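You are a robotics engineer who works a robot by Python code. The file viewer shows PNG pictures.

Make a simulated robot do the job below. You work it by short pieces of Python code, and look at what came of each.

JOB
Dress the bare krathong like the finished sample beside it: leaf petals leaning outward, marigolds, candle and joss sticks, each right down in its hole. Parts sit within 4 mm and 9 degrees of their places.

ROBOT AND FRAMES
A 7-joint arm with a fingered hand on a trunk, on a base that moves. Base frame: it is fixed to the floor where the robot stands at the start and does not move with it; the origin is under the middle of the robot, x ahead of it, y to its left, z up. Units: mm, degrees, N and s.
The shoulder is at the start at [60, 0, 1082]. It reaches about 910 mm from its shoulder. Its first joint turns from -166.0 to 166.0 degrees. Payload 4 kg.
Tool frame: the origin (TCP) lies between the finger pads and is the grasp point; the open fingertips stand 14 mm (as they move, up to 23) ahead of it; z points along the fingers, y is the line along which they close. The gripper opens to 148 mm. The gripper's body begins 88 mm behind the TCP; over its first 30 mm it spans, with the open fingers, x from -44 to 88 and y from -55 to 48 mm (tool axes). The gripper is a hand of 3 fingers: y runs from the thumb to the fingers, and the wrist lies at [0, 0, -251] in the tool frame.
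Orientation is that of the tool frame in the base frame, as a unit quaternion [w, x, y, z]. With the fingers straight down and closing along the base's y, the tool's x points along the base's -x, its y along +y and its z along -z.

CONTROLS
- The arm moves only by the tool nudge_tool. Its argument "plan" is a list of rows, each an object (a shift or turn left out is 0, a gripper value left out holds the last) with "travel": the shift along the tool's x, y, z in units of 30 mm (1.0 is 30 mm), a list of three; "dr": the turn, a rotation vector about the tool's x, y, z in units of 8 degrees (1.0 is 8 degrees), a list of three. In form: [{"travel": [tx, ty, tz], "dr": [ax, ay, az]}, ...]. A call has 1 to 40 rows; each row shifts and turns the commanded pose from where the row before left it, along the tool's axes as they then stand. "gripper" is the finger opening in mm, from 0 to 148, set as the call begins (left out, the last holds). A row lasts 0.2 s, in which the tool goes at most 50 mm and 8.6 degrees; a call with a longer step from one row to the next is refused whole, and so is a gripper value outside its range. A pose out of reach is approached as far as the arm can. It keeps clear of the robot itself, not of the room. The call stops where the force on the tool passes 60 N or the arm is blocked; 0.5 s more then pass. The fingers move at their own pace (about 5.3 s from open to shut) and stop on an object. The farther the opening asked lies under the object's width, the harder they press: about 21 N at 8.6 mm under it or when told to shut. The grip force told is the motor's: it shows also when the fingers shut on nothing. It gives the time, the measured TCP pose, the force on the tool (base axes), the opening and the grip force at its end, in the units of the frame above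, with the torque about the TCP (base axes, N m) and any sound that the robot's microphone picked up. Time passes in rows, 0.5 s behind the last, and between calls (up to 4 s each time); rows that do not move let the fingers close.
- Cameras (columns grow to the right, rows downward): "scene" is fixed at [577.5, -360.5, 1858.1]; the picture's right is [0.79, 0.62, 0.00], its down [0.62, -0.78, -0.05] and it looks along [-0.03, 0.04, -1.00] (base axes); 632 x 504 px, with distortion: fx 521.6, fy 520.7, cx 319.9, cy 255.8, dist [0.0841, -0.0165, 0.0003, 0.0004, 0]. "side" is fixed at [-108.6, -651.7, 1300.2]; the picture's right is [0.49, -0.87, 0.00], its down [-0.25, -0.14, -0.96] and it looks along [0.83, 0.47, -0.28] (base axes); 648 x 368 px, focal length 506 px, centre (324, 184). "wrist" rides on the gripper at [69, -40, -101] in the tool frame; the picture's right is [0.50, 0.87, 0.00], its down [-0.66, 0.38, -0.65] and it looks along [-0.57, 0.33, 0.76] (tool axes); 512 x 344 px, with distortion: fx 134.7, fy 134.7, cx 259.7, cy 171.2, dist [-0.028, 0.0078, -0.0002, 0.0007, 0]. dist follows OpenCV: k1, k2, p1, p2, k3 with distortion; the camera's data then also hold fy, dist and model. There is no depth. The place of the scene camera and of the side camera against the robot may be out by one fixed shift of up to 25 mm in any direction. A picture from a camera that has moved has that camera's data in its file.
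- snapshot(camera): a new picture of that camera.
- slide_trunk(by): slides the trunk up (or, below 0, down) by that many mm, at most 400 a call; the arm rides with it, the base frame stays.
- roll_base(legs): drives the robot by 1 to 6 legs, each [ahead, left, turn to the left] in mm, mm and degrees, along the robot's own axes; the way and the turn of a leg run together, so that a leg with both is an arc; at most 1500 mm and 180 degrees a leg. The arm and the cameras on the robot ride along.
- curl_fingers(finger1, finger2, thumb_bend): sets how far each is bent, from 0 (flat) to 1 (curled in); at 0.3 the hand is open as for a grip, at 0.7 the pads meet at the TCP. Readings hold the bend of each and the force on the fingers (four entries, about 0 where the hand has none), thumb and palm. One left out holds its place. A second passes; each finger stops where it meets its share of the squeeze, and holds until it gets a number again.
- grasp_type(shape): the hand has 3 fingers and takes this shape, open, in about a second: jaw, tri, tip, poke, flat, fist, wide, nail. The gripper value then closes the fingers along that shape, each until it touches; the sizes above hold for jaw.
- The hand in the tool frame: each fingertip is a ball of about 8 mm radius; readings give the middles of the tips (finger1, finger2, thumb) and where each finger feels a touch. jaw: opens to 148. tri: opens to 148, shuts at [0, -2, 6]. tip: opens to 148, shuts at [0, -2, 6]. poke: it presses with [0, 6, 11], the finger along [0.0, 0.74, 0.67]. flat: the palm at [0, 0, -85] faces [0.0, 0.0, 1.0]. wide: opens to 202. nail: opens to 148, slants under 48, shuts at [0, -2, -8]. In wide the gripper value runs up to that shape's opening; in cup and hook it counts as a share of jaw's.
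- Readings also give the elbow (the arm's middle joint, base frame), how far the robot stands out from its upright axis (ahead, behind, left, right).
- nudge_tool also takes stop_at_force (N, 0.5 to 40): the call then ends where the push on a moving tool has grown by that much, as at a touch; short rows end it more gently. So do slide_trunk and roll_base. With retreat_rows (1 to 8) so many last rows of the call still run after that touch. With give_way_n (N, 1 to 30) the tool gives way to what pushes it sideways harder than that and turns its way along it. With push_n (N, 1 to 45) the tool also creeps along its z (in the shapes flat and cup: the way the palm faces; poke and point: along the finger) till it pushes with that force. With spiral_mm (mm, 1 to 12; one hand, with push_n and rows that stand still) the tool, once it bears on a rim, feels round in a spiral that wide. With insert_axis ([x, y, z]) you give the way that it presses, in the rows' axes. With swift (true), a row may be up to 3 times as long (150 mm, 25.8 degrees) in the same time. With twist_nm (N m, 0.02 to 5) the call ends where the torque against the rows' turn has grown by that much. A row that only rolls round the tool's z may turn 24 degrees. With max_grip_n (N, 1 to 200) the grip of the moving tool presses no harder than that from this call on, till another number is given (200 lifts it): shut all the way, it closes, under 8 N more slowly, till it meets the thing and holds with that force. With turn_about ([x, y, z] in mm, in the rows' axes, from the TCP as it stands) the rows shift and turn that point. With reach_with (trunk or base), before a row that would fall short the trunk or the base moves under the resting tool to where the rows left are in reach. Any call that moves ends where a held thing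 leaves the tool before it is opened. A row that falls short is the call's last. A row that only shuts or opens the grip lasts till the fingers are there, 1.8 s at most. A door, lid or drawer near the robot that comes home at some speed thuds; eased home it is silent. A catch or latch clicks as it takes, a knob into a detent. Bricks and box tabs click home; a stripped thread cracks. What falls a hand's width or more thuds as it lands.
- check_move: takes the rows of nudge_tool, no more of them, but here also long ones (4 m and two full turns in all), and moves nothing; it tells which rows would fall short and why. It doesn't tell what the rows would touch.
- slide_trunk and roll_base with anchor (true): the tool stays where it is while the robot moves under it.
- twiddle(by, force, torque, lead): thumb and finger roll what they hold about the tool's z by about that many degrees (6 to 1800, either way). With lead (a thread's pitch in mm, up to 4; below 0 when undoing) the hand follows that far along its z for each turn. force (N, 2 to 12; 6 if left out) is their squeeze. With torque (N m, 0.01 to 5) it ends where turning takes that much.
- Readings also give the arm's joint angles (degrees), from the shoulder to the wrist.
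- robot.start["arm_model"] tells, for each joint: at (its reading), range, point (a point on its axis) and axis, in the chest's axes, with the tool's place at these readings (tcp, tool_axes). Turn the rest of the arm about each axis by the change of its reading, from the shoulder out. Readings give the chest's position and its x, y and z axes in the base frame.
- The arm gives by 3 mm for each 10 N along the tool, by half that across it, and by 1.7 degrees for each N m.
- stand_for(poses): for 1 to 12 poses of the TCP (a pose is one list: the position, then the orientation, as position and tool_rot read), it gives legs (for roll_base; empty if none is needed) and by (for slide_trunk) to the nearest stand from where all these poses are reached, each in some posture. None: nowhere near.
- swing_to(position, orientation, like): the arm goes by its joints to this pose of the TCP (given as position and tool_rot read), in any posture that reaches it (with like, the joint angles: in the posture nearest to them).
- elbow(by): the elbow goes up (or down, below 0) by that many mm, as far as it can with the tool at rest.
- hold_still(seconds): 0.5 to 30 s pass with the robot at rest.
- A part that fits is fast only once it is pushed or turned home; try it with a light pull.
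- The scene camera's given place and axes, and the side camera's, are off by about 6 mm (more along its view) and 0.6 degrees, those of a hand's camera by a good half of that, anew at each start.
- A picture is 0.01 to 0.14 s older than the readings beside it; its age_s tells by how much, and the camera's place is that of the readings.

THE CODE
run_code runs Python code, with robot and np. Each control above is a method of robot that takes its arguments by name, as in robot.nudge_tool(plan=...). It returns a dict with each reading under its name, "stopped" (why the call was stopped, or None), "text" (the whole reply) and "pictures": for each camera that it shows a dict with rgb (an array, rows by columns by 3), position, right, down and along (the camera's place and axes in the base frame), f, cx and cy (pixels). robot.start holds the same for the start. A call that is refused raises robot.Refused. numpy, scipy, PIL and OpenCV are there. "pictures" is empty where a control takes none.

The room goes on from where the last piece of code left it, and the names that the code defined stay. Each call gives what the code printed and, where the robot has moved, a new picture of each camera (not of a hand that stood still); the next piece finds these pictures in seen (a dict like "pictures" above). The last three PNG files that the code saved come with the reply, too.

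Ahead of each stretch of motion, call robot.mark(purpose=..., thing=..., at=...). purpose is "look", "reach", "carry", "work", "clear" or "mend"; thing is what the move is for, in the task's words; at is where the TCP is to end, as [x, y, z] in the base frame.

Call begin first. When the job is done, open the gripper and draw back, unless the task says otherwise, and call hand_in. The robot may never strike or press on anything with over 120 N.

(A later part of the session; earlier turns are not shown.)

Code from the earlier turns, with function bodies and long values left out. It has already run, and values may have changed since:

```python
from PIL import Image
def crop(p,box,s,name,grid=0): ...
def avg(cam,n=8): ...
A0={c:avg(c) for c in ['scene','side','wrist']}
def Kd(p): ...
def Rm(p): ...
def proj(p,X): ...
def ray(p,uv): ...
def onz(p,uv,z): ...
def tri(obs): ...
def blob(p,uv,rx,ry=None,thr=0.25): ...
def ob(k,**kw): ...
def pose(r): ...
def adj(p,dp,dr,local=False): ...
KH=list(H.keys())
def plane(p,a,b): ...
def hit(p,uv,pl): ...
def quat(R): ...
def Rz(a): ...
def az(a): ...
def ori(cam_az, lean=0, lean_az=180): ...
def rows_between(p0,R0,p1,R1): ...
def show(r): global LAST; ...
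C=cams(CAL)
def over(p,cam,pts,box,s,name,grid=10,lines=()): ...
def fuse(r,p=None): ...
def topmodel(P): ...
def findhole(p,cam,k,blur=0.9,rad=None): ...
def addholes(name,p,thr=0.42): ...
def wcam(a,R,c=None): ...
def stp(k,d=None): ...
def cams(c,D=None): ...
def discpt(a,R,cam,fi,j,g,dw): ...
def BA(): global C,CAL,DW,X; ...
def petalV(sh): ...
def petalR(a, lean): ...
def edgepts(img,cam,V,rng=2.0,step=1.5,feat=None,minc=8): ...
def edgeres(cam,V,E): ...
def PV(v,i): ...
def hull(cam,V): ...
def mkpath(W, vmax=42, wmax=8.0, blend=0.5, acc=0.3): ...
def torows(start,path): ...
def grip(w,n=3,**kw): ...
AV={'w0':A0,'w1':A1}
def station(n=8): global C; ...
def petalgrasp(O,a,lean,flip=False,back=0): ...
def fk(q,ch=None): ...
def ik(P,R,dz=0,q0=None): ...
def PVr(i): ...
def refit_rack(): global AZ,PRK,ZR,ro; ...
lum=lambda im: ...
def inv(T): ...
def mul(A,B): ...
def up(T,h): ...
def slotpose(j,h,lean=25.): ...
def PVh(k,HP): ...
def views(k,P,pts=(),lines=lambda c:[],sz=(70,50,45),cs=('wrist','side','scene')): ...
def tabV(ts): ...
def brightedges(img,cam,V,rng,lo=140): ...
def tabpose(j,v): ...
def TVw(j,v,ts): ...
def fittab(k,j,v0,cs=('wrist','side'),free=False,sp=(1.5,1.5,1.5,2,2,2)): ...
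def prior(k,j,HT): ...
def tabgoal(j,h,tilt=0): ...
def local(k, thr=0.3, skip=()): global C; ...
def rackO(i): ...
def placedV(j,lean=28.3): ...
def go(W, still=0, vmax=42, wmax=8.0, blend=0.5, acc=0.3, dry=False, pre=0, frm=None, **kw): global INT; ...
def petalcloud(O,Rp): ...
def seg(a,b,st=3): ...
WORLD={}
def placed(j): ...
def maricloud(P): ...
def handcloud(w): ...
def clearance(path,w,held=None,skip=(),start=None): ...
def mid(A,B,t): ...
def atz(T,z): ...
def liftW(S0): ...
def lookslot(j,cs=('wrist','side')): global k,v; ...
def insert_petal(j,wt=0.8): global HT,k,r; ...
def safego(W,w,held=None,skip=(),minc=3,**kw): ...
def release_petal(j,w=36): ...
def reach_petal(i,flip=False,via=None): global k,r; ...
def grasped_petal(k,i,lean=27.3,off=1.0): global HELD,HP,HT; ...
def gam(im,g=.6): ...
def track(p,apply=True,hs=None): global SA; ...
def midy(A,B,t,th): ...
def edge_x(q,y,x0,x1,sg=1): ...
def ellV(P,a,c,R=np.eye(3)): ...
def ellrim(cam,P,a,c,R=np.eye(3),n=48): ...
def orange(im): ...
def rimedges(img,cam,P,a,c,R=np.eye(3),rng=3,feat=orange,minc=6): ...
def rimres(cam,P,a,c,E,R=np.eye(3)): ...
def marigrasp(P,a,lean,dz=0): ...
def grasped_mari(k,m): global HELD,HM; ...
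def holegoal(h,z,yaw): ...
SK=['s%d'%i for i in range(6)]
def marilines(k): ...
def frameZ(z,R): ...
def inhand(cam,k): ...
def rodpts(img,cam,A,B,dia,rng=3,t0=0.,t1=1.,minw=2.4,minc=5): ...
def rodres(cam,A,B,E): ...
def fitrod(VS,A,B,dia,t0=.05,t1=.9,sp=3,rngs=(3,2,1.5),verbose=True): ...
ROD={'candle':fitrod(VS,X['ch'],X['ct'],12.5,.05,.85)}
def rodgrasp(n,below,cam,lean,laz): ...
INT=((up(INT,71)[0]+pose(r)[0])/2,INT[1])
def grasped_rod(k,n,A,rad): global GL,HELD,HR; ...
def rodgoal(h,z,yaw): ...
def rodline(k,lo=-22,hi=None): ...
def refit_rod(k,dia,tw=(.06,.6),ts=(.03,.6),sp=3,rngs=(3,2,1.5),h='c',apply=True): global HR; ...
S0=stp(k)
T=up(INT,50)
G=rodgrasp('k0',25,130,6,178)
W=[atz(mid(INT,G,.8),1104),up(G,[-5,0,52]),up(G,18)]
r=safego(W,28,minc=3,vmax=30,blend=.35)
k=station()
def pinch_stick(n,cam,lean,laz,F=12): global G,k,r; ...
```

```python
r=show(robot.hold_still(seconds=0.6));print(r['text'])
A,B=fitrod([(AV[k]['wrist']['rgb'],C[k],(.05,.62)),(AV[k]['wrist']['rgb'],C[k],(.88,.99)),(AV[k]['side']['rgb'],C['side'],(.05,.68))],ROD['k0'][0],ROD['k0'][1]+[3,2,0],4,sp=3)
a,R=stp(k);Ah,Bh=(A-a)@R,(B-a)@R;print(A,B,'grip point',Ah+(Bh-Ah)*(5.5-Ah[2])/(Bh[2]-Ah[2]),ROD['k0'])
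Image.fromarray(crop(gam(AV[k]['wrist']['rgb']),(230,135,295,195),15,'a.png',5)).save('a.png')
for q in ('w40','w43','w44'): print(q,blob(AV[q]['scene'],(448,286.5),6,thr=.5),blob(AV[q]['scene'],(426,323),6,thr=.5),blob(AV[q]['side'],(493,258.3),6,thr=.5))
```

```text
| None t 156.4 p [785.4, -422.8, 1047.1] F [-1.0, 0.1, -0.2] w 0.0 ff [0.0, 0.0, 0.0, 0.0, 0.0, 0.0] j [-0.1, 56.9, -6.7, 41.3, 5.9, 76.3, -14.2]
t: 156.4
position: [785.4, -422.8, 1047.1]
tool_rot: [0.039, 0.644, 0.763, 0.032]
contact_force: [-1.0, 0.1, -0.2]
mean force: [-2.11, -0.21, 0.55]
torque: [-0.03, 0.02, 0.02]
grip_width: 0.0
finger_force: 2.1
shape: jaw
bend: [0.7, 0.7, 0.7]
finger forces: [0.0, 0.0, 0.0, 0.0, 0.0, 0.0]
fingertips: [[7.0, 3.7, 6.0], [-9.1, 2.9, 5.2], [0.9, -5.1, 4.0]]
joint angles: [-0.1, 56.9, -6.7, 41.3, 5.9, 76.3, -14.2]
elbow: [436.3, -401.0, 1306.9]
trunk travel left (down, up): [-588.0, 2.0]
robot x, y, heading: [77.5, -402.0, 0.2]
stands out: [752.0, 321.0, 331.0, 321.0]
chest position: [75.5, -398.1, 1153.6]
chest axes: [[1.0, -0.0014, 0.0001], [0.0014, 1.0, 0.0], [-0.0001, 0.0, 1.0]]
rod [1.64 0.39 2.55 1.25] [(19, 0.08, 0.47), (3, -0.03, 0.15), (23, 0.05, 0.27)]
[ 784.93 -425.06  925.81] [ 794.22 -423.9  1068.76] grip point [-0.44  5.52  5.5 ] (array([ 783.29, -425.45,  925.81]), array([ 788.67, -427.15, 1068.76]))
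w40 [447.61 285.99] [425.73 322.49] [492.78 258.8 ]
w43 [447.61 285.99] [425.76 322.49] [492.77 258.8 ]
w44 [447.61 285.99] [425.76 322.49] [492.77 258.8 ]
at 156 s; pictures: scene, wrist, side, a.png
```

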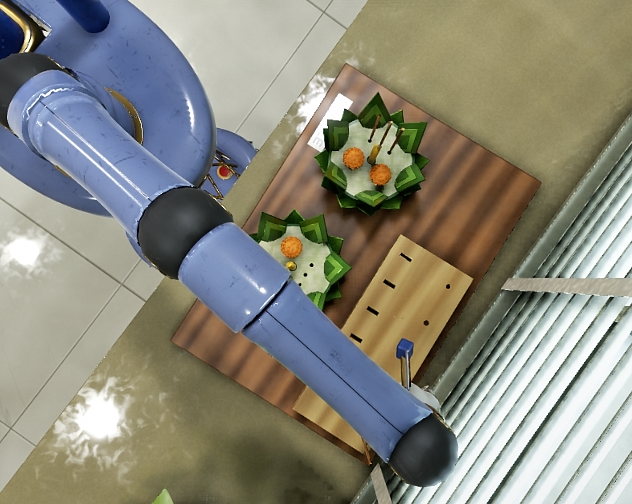

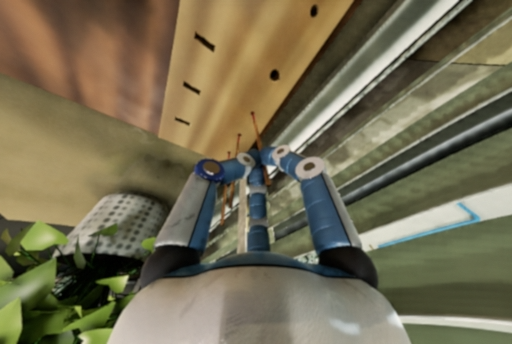

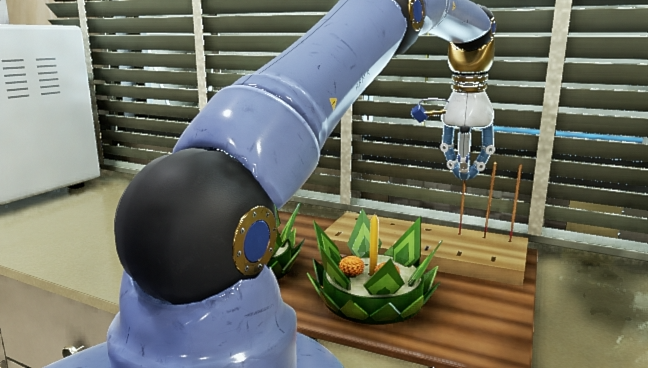

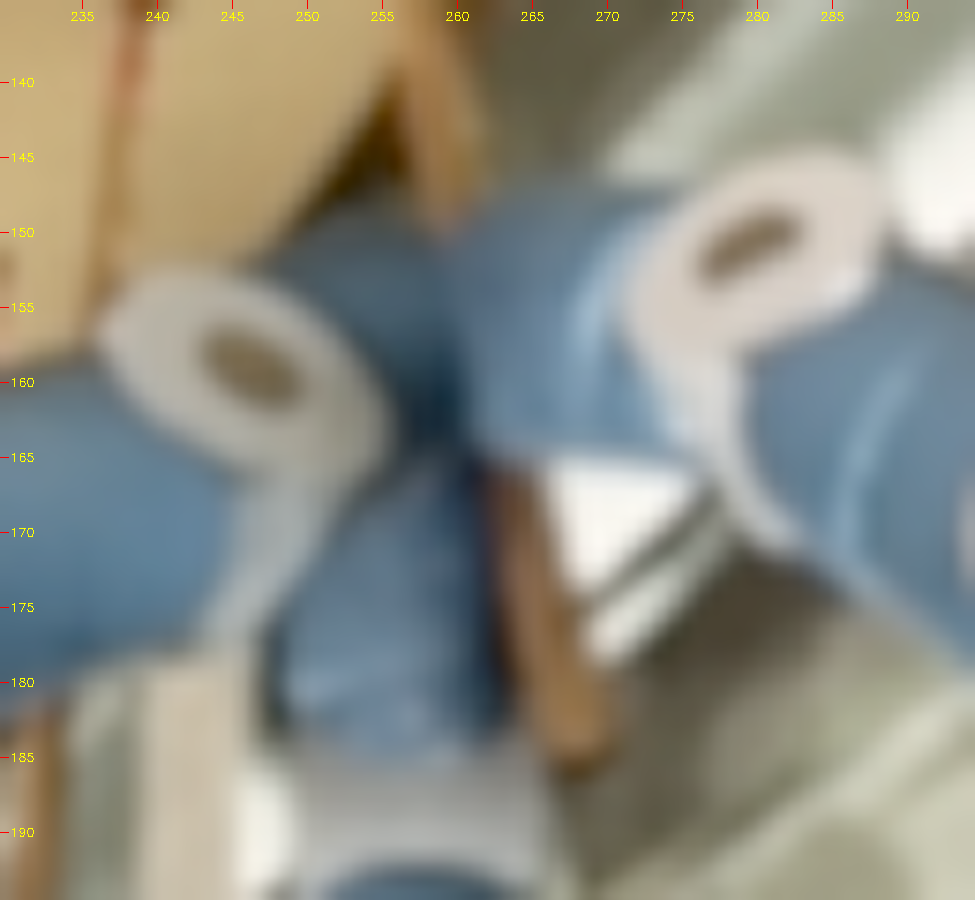

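```python
robot.mark(purpose='mend',thing='joss stick',at=G[0].tolist())
r=grip(16,n=2,max_grip_n=6)
k=station()
def stick_in_hand(k,n,sp=3,rngs=(3,2,1.5)):
    A,B=fitrod([(AV[k]['wrist']['rgb'],C[k],(.05,.66)),(AV[k]['wrist']['rgb'],C[k],(.86,.99)),(AV[k]['side']['rgb'],C['side'],(.05,.68))],*ROD[n],4,sp=np.array([1,1,sp,sp]),rngs=rngs)
    a,R=stp(k);Ah,Bh=(A-a)@R,(B-a)@R;g=Ah+(Bh-Ah)*(5.5-Ah[2])/(Bh[2]-Ah[2]);print(A,B,'grip point',g);return A,B,g
A,B,g=stick_in_hand(k,'k0')
views(k,B-[0,0,40],[stp(k)[0]+stp(k)[1][:,2]*5.5],lambda c:[np.array([A,B])],sz=(45,45),cs=('wrist','side'))
```

```text
| None t 157.9 p [787.9, -424.4, 1048.9] F [-0.3, -0.3, 0.4] w 17.6 ff [0.0, 0.0, 0.1, 0.1, 0.0, 0.1] j [-0.1, 56.9, -6.7, 41.2, 5.9, 76.3, -14.2]
  tips [[14.7, 8.2, 6.6], [-14.5, 8.8, 6.0], [0.3, -15.7, 5.4]]
w45 [ 787.47 -425.2  1048.34]
rod [0.82 0.52 3.14 4.36] [(21, 0.01, 0.39), (4, -0.05, 0.27), (23, 0.0, 0.17)]
[ 784.1  -424.93  925.81] [ 791.81 -422.79 1068.76] grip point [1.61 2.72 5.5 ]
wrist (217, 108) 11; side (418, 134) 11;
at 158 s; pictures: scene, wrist, side, a.png, b.png
```

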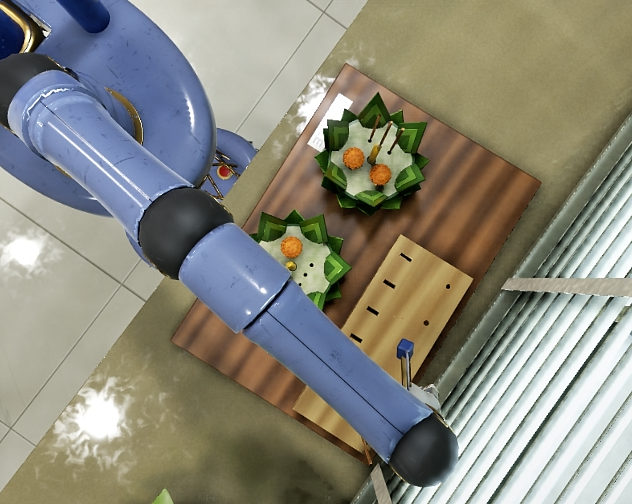

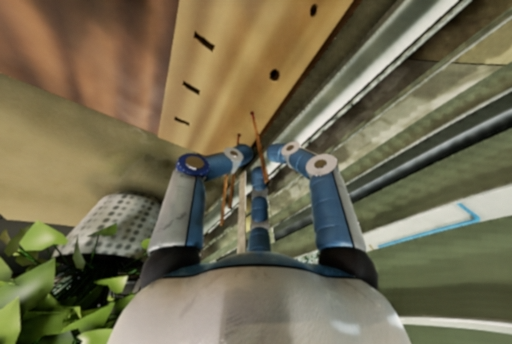

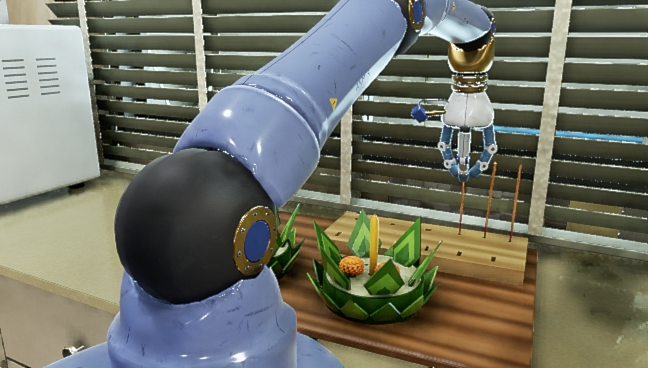

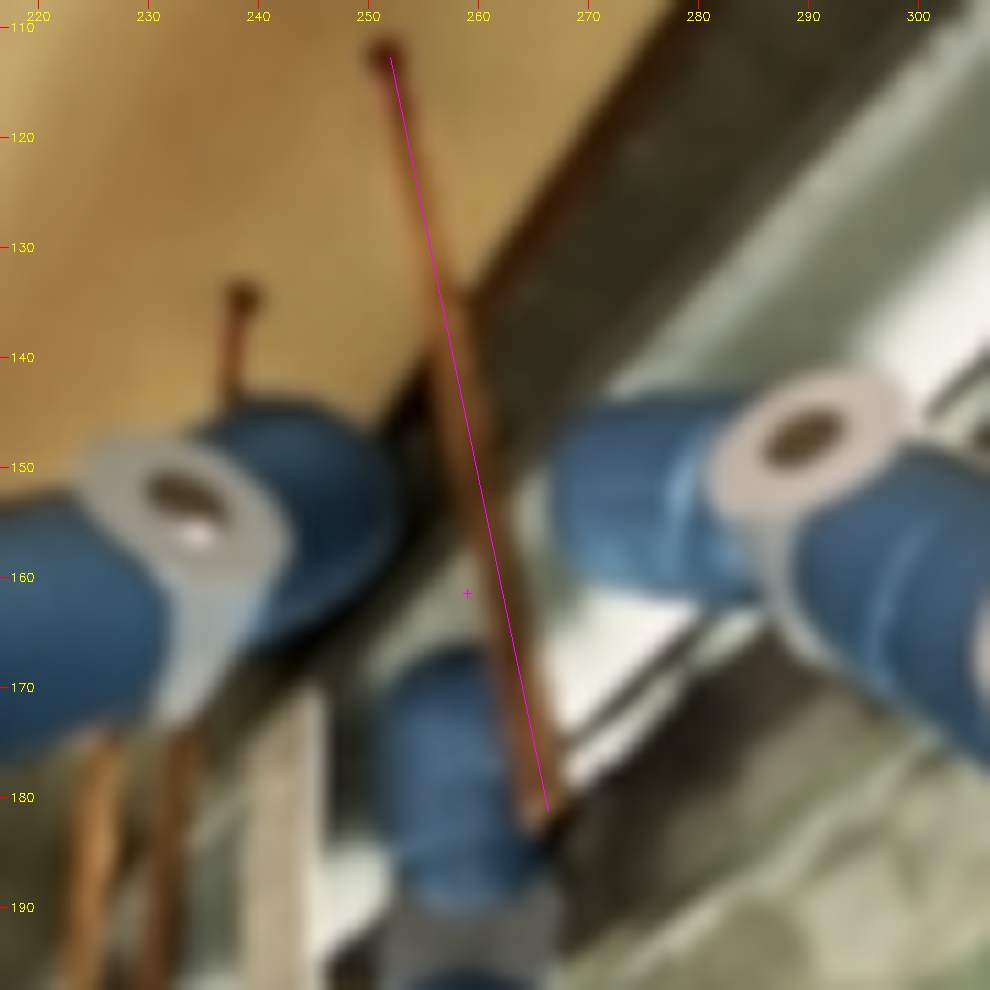

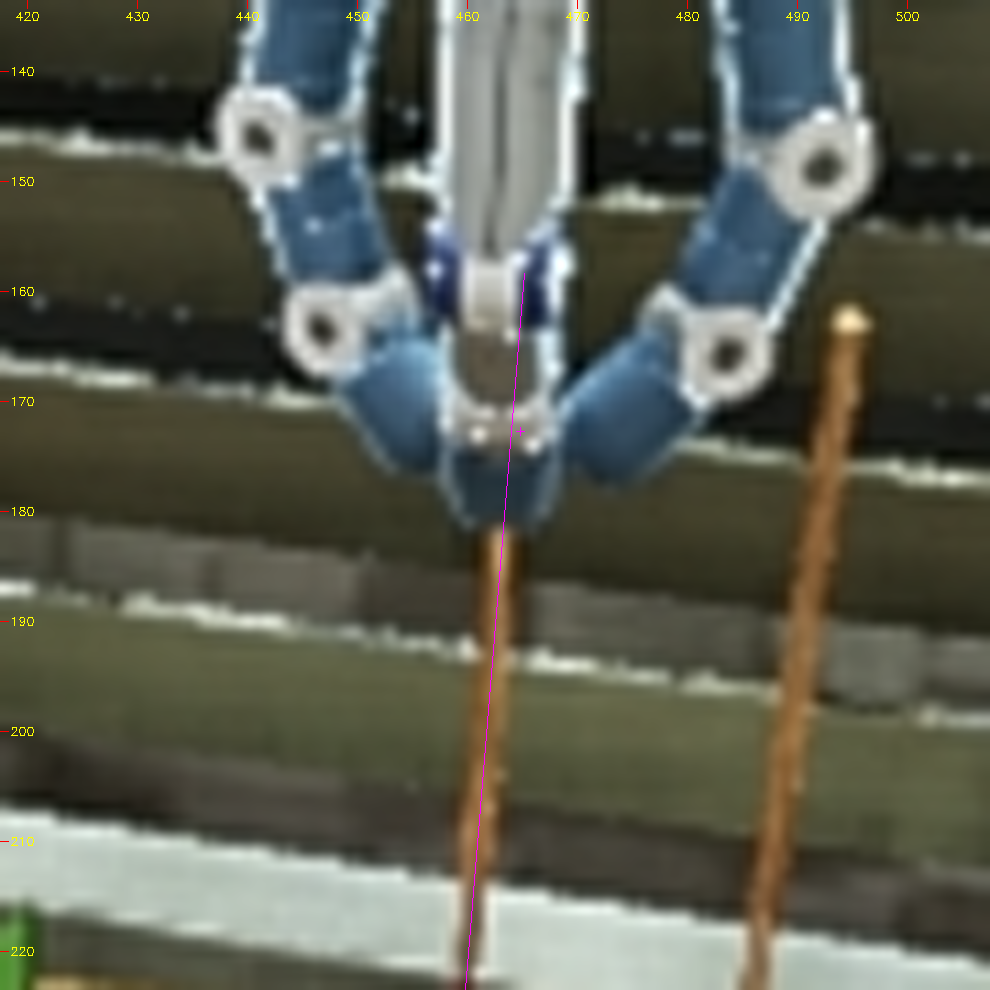

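```python
S0=stp(k)
r=go([up(S0,S0[1]@np.array([1.3,2.7,0]))],frm=S0,vmax=5,acc=.5)
r=show(robot.curl_fingers(finger1=0.69,finger2=0.69,thumb_bend=0.69));print(r['text'])
k=station();ROD['k0']=(A,B)
A,B,g=stick_in_hand(k,'k0',sp=1,rngs=(2,1.5))
views(k,B-[0,0,40],[stp(k)[0]+stp(k)[1][:,2]*5.5],lambda c:[np.array([A,B])],sz=(45,45),cs=('wrist','side'))
```

```text
| None t 158.5 p [789.1, -422.7, 1047.3] F [-0.3, 0.2, 0.0] w 17.5 ff [0.0, 0.0, 0.1, 0.0, 0.0, 0.1] j [-0.2, 57.8, -6.7, 39.6, 5.9, 77.0, -13.9]
  rows 2 err [-0.81  0.76 -1.28] track [ 0.21  0.61 -2.16] [ 0.17  0.34 -0.1 ] tips [[14.7, 8.2, 6.6], [-14.5, 8.8, 6.0], [-0.2, -15.7, 4.9]]
| None t 159.7 p [789.0, -422.7, 1047.3] F [0.1, -0.2, 0.4] w 3.4 ff [0.0, 0.0, 0.0, 0.0, 0.0, 0.0] j [-0.2, 57.8, -6.7, 39.6, 5.9, 77.0, -13.9]
t: 159.7
position: [789.0, -422.7, 1047.3]
tool_rot: [0.039, 0.644, 0.763, 0.032]
contact_force: [0.1, -0.2, 0.4]
mean force: [0.16, 0.25, -0.19]
torque: [0.03, -0.01, 0.02]
grip_width: 3.4
finger_force: 0.0
shape: fingers
bend: [0.69, 0.69, 0.68]
finger forces: [0.0, 0.0, 0.0, 0.0, 0.0, 0.0]
fingertips: [[9.2, 5.0, 5.6], [-8.4, 5.1, 5.9], [-0.2, -10.8, 5.2]]
joint angles: [-0.2, 57.8, -6.7, 39.6, 5.9, 77.0, -13.9]
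elbow: [438.3, -401.5, 1302.5]
trunk travel left (down, up): [-588.0, 2.0]
robot x, y, heading: [77.5, -402.0, 0.2]
stands out: [755.0, 321.0, 331.0, 321.0]
chest position: [75.7, -398.1, 1153.6]
chest axes: [[1.0, -0.0014, -0.0001], [0.0014, 1.0, -0.0001], [0.0001, 0.0001, 1.0]]
w46 [ 789.75 -423.16 1047.36]
rod [0.22 0.41 0.94 0.32] [(21, 0.0, 0.34), (4, -0.22, 0.25), (23, -0.0, 0.19)]
[ 784.32 -424.52  925.81] [ 792.74 -422.47 1068.76] grip point [0.17 0.91 5.5 ]
wrist (215, 109) 11; side (418, 134) 11;
at 160 s; pictures: scene, wrist, side, a.png, b.png
```

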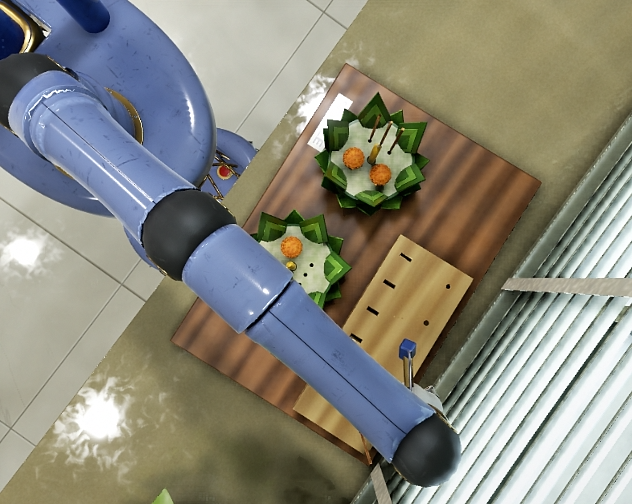

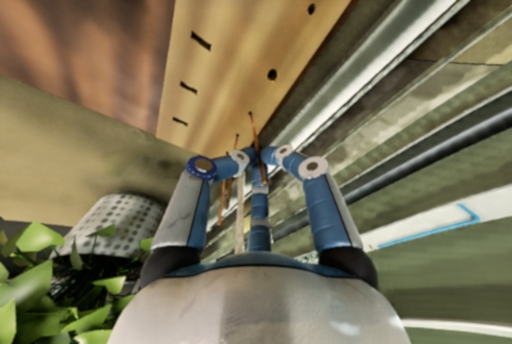

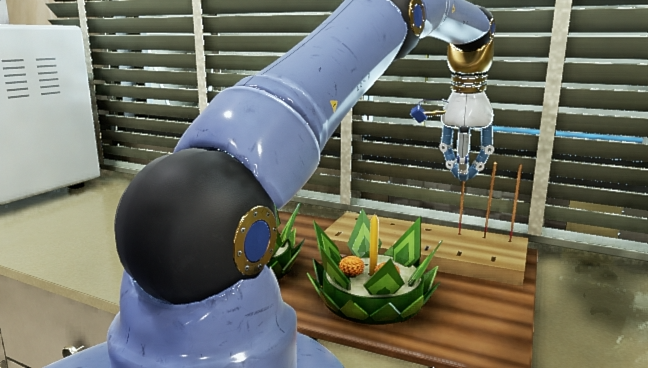

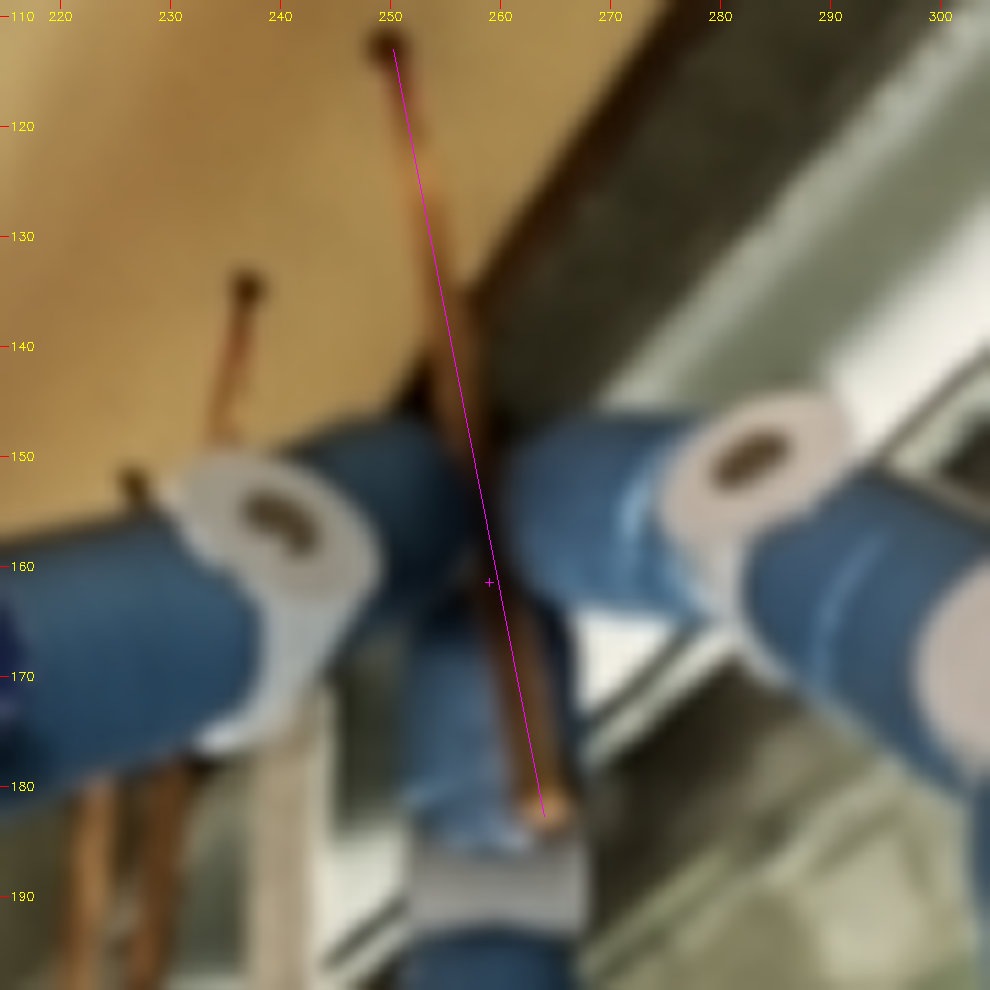

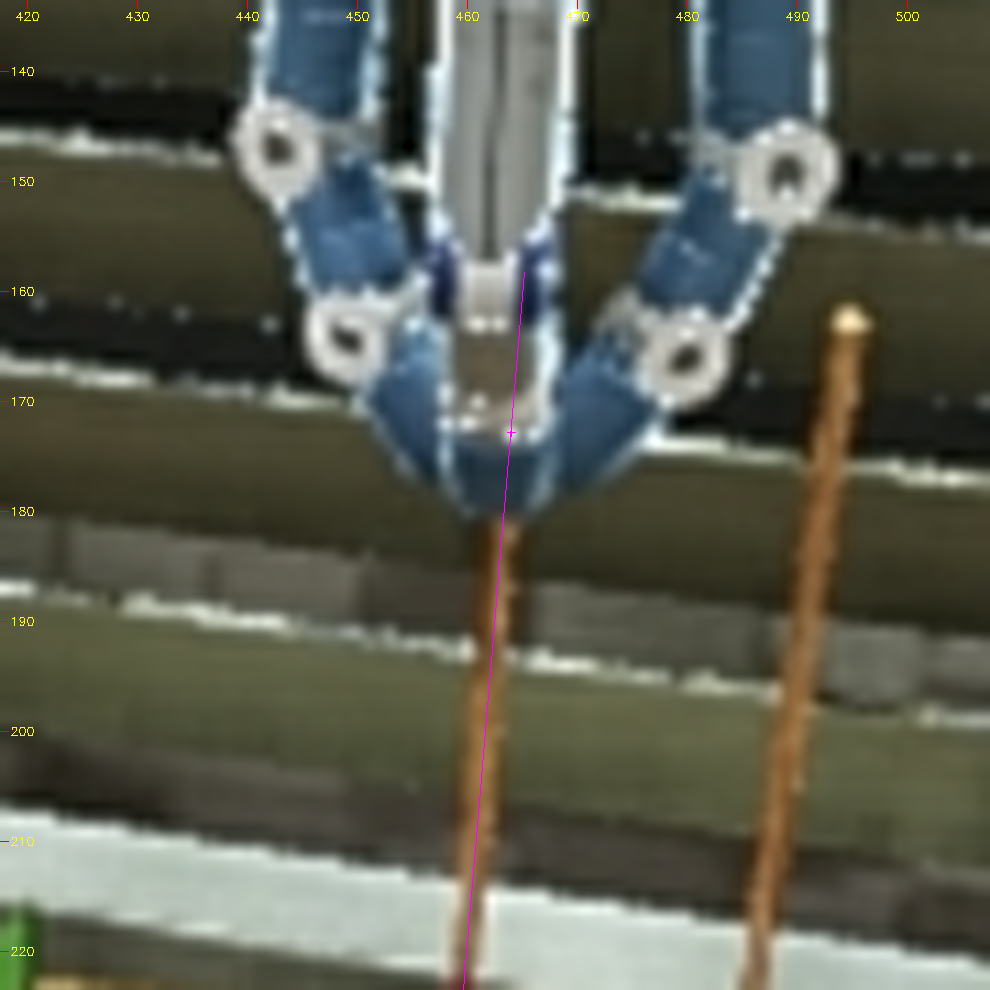

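```python
def curl(a,b,c):
    r=show(robot.curl_fingers(finger1=a,finger2=b,thumb_bend=c));print('  ',r['bend'],r['fingertips'],r.get('touch'),r['finger_force'],r.get('mean force'));return r
r=curl(.71,.71,.707)
k=station();ROD['k0']=(A,B)
A,B,g=stick_in_hand(k,'k0',sp=1,rngs=(2,1.5))
views(k,B-[0,0,40],[stp(k)[0]+stp(k)[1][:,2]*5.5],lambda c:[np.array([A,B])],sz=(45,),cs=('wrist',))
```

```text
| None t 160.8 p [788.9, -422.7, 1047.6] F [-1.0, 0.5, 0.8] w 0.2 ff [2.6, 2.5, 0.0, 0.1, 3.3, 0.0] j [-0.2, 57.8, -6.7, 39.6, 5.9, 77.0, -13.9]
   [0.69, 0.7, 0.7] [[8.8, 3.9, 5.9], [-6.8, 4.2, 5.1], [0.0, -7.8, 6.3]] [[1.8, 0.7, 5.8], [-2.2, 2.4, 5.2], [-0.5, -2.0, 8.1]] 3.8 [-0.07, 0.19, 0.37]
w47 [ 789.64 -423.16 1047.66]
rod [-0.16  0.18 -0.4  -0.19] [(21, -0.01, 0.25), (4, -0.1, 0.34), (23, -0.07, 0.18)]
[ 784.17 -424.33  925.81] [ 792.35 -422.66 1068.76] grip point [0.1  0.66 5.5 ]
wrist (215, 109) 11;
at 161 s; pictures: scene, wrist, side, a.png
```

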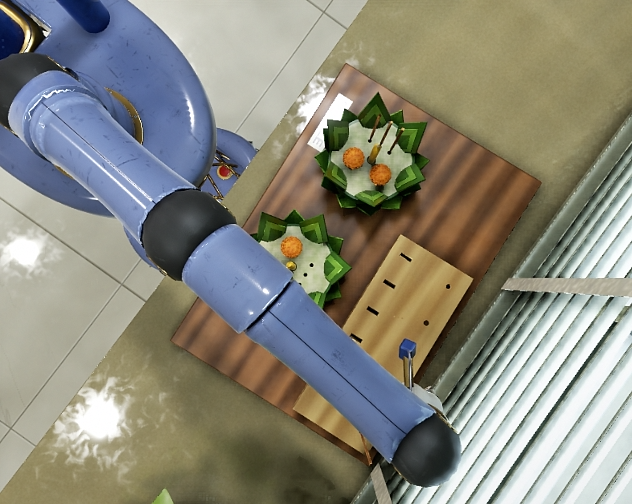

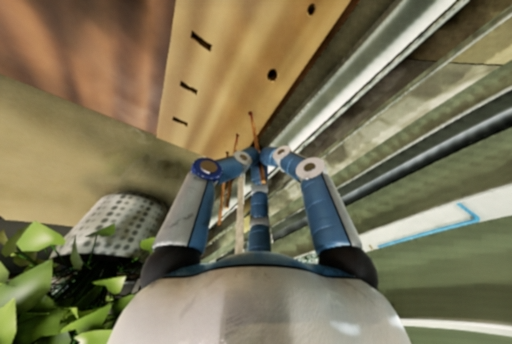

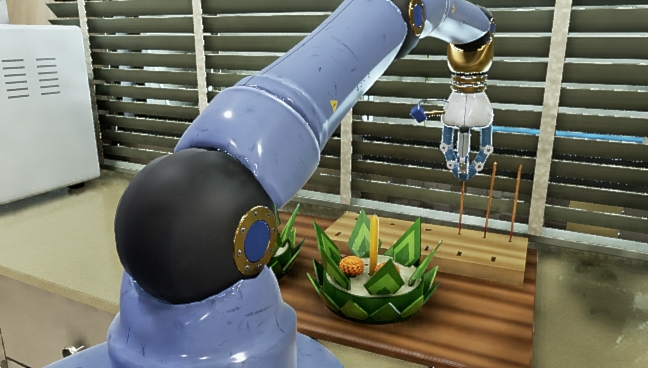

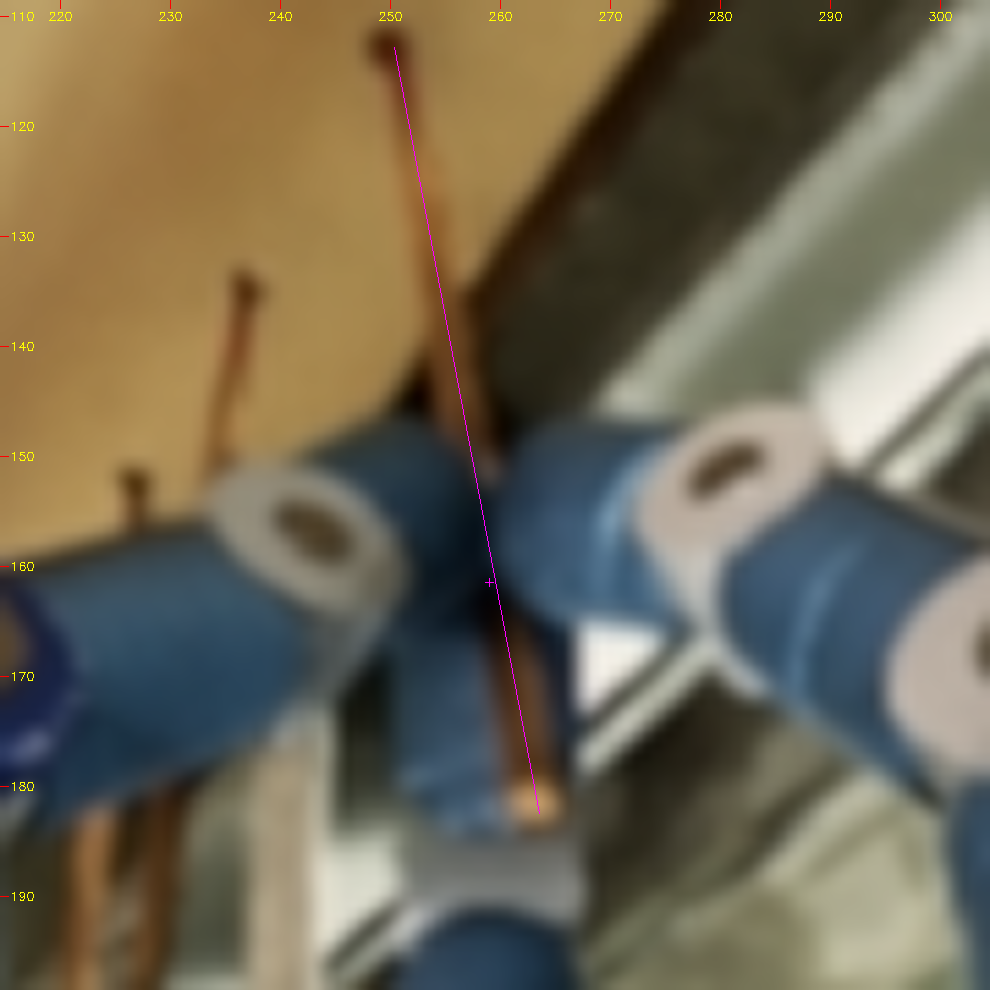

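```python
grasped_rod(k,'k0',A,2.5);YW=-12
def carry_stick(h,u,dy=0):
    global k,r
    T=up(rodgoal(h,58,YW),[0,dy,0]);S0=INT
    W=[up(S0,u*[1,1,0]*20+[0,0,38]),up(S0,[-25,5,70]),atz(mid(S0,T,.45),1168),atz(mid(S0,T,.93),1168),T]
    robot.mark(purpose='carry',thing='joss stick',at=rodgoal(h,0,YW)[0].tolist())
    r=safego(W,2,HELD,vmax=20,still=1,acc=.25,blend=.45)
    k=station();local(k,skip=SK+['m1','m2','c']+DONE);print(rodline(k)-X[h])
    views(k,rodline(k)[0]+[0,0,50],[X[q] for q in KH[3:6]],lambda c:[rodline(k)],sz=(50,55),cs=('wrist','side'))
DONE=[]
carry_stick('j3',(B-A)/np.linalg.norm(B-A))
```

```text
clear 21 {'k1': (20.8, 0.0), 'p5': (14.2, 14.0), 'Candle': (24.7, 20.8), 'blind': (10.7, 2.8)}
| None t 165.4 p [553.3, -381.0, 1119.0] F [-0.4, 0.5, 0.0] w 0.2 ff [2.6, 2.5, 0.0, 0.0, 3.0, 0.1] j [-11.4, 7.0, -8.5, 110.5, -1.2, 54.0, 6.1]
  rows 22 err [ 1.56  0.72 -0.09] track [ 1.56  0.72 -0.09] [-0.13  0.03 -0.1 ] tips [[8.8, 3.9, 5.9], [-6.8, 4.2, 5.1], [-0.2, -7.5, 5.1]]
w48 [ 553.25 -381.94 1118.18]
local ['j1', 'j2', 'j3'] [-0.55  0.87 -0.19] rms 0.09
[[  0.84   0.37  34.9 ]
 [  0.97   0.69 198.95]]
wrist (202, 71) 10; side (338, 161) 9;
at 165 s; pictures: scene, wrist, side, a.png, b.png
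```

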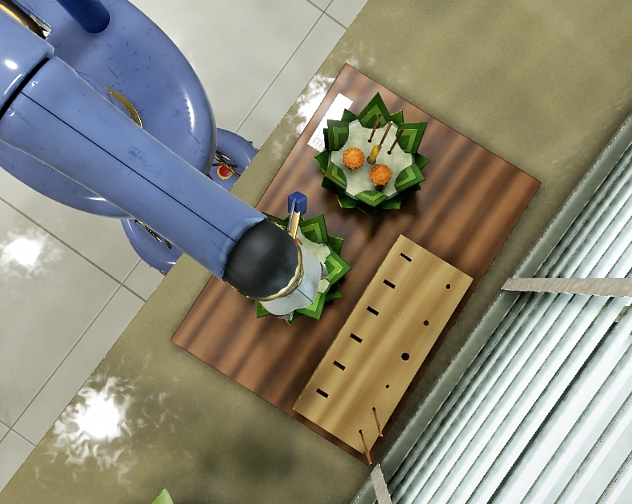

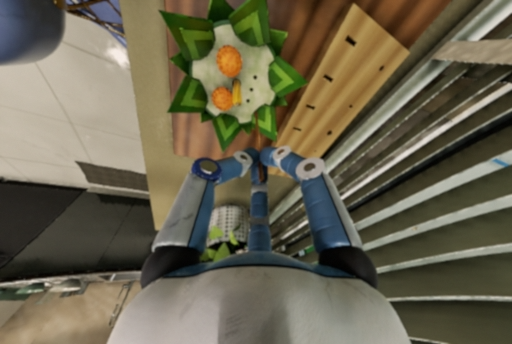

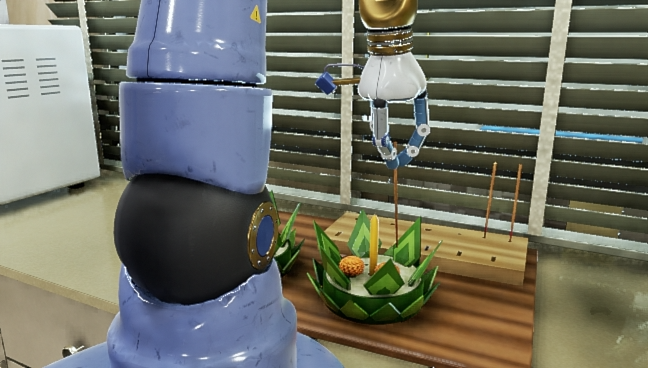

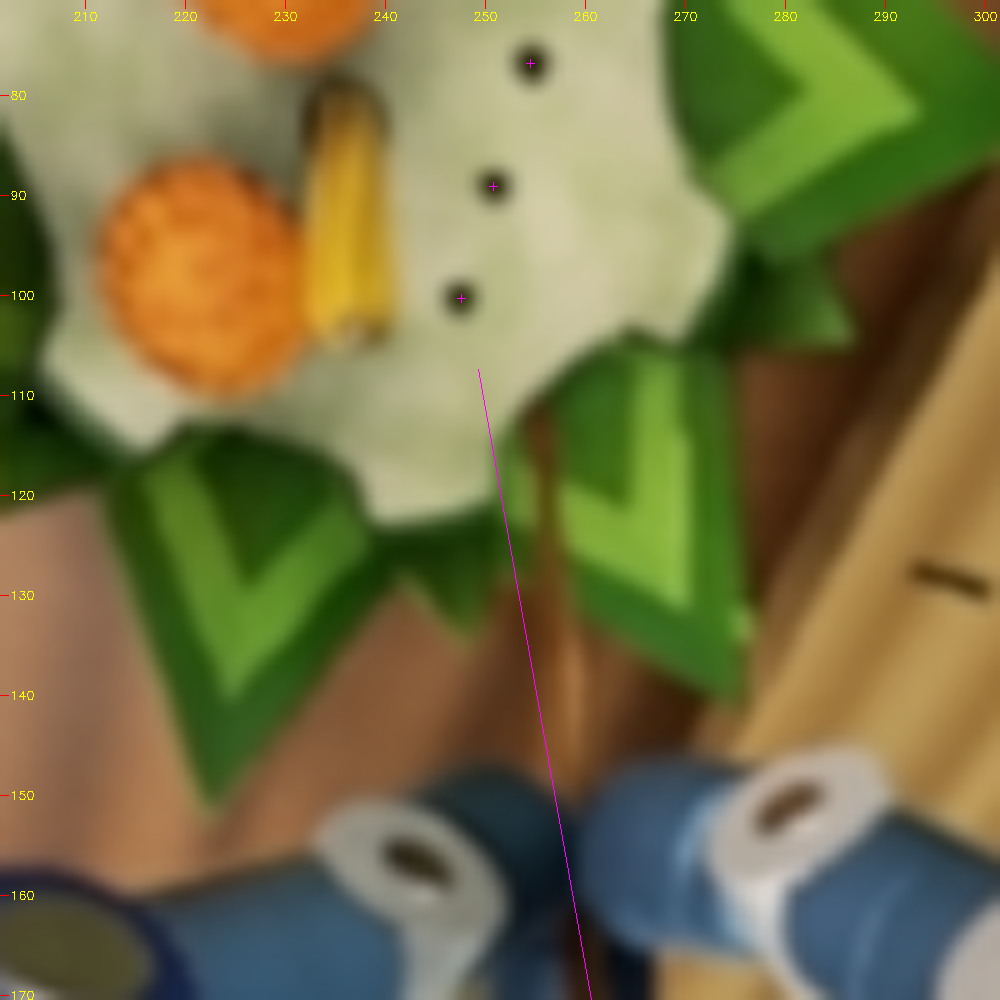

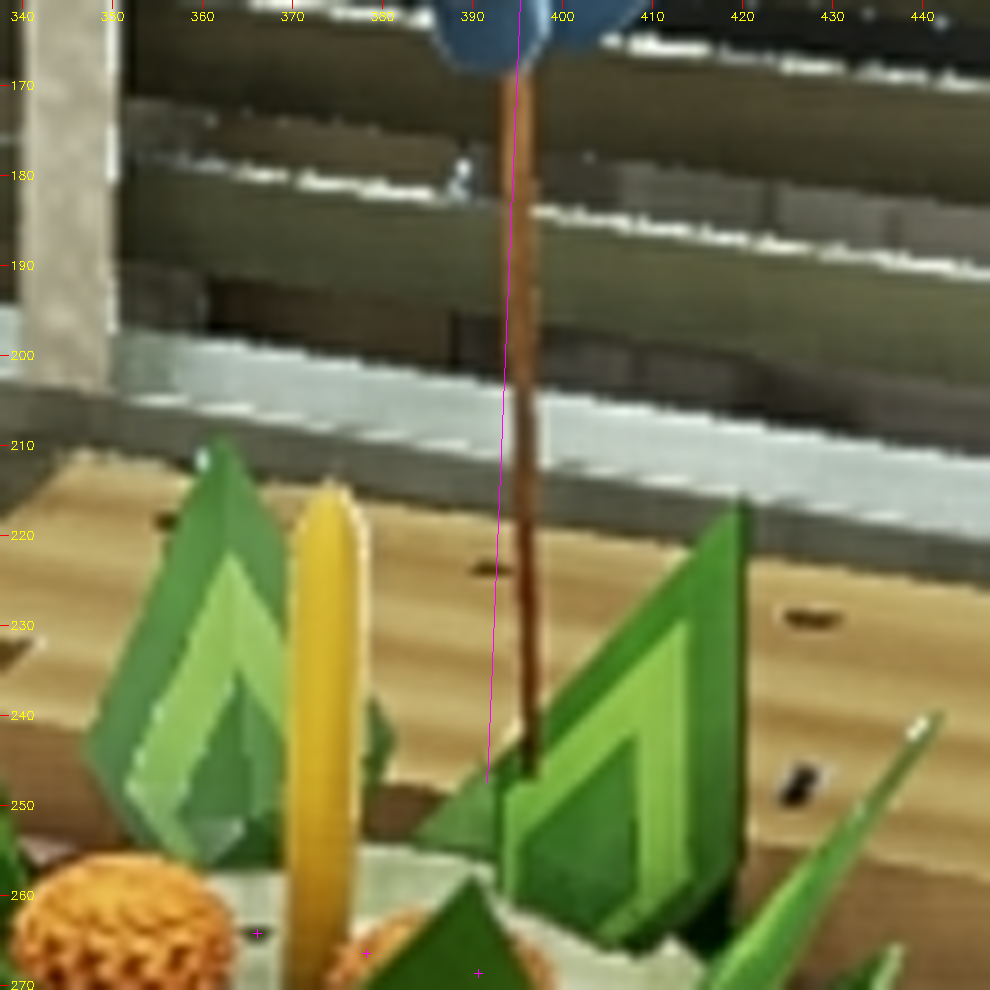

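```python
def setfoot(k,uw,us,h):
    global HR
    f,e_=tri([(C[k],uw),(C['side'],us)]);a,R=stp(k);g=a+R@np.array([0,0.3,6.]);u=(g-f)/np.linalg.norm(g-f);print('foot',f-X[h],e_,'len',np.linalg.norm(g-f),GL+22)
    HR=((g-u*GL-a)@R,frameZ(u@R,HR[1]))
setfoot(k,(255.2,110.5),(396.4,246.8),'j3')
refit_rod(k,3.6,(.03,.75),(.02,.85),sp=1.5,rngs=(2,1.5),h='j3');print('in hand',HR[0]-HR[1][:,2]*22)
r=safego([rodgoal('j3',35,YW)],2,HELD,skip=('top',),frm=stp(k),vmax=7,wmax=2,acc=.4)
def lookstick(h,ts=(.08,.85),tw=(.03,.75)):
    global k
    k=station(12);local(k,skip=SK+['m1','m2','c',h]+DONE);print('expected',rodline(k)[0]-X[h])
    refit_rod(k,3.6,tw,ts,sp=3,rngs=(3,2,1.5),h=h);print('in hand',HR[0]-HR[1][:,2]*22)
    views(k,rodline(k)[0]+[0,0,40],[X[q] for q in KH[3:6]],lambda c:[rodline(k)],sz=(33,50),cs=('wrist','side'))
lookstick('j3')
```

```text
foot [13.64 -1.8  31.34] [0.69 0.69] len 142.2169580353638 138.0435074617059
rod [ 0.51 -0.82  0.9   1.86] [(12, -0.06, 0.42), (34, 0.02, 0.16)]
foot [13.78 -2.55 35.49] grip [  2.15   2.48 172.99] tilt [-4.83  2.09]
in hand [  0.18  -7.96 143.86]
clear 5 {'M2': (12.7, 4.8), 'Candle': (12.6, 4.8)}
| None t 166.8 p [549.7, -383.9, 1098.2] F [-0.7, 0.6, -0.5] w 0.2 ff [2.4, 2.5, 0.0, 0.0, 3.0, 0.1] j [-9.4, 10.7, -8.7, 109.3, 2.5, 56.1, 2.0]
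  rows 5 err [-1.35 -0.13  2.03] track [-0.65  0.38  0.95] [-0.08 -0.39 -0.24] tips [[8.8, 3.9, 5.9], [-6.8, 4.2, 5.1], [-0.2, -7.5, 5.1]]
w49 [ 549.37 -385.26 1097.68]
local ['j1', 'j2'] [-0.13  0.22 -0.05] rms 0.03
expected [-0.93 -1.24 14.47]
rod [ 0.36  0.14 -0.13 -0.58] [(17, -0.05, 0.23), (33, 0.05, 0.35)]
foot [-0.56 -1.1  14.47] grip [ -1.9   -1.85 152.51] tilt [-0.56 -0.31]
in hand [  0.34  -7.61 143.88]
wrist (224, 88) 15; side (343, 186) 10;
at 167 s; pictures: scene, wrist, side, a.png, b.png
```

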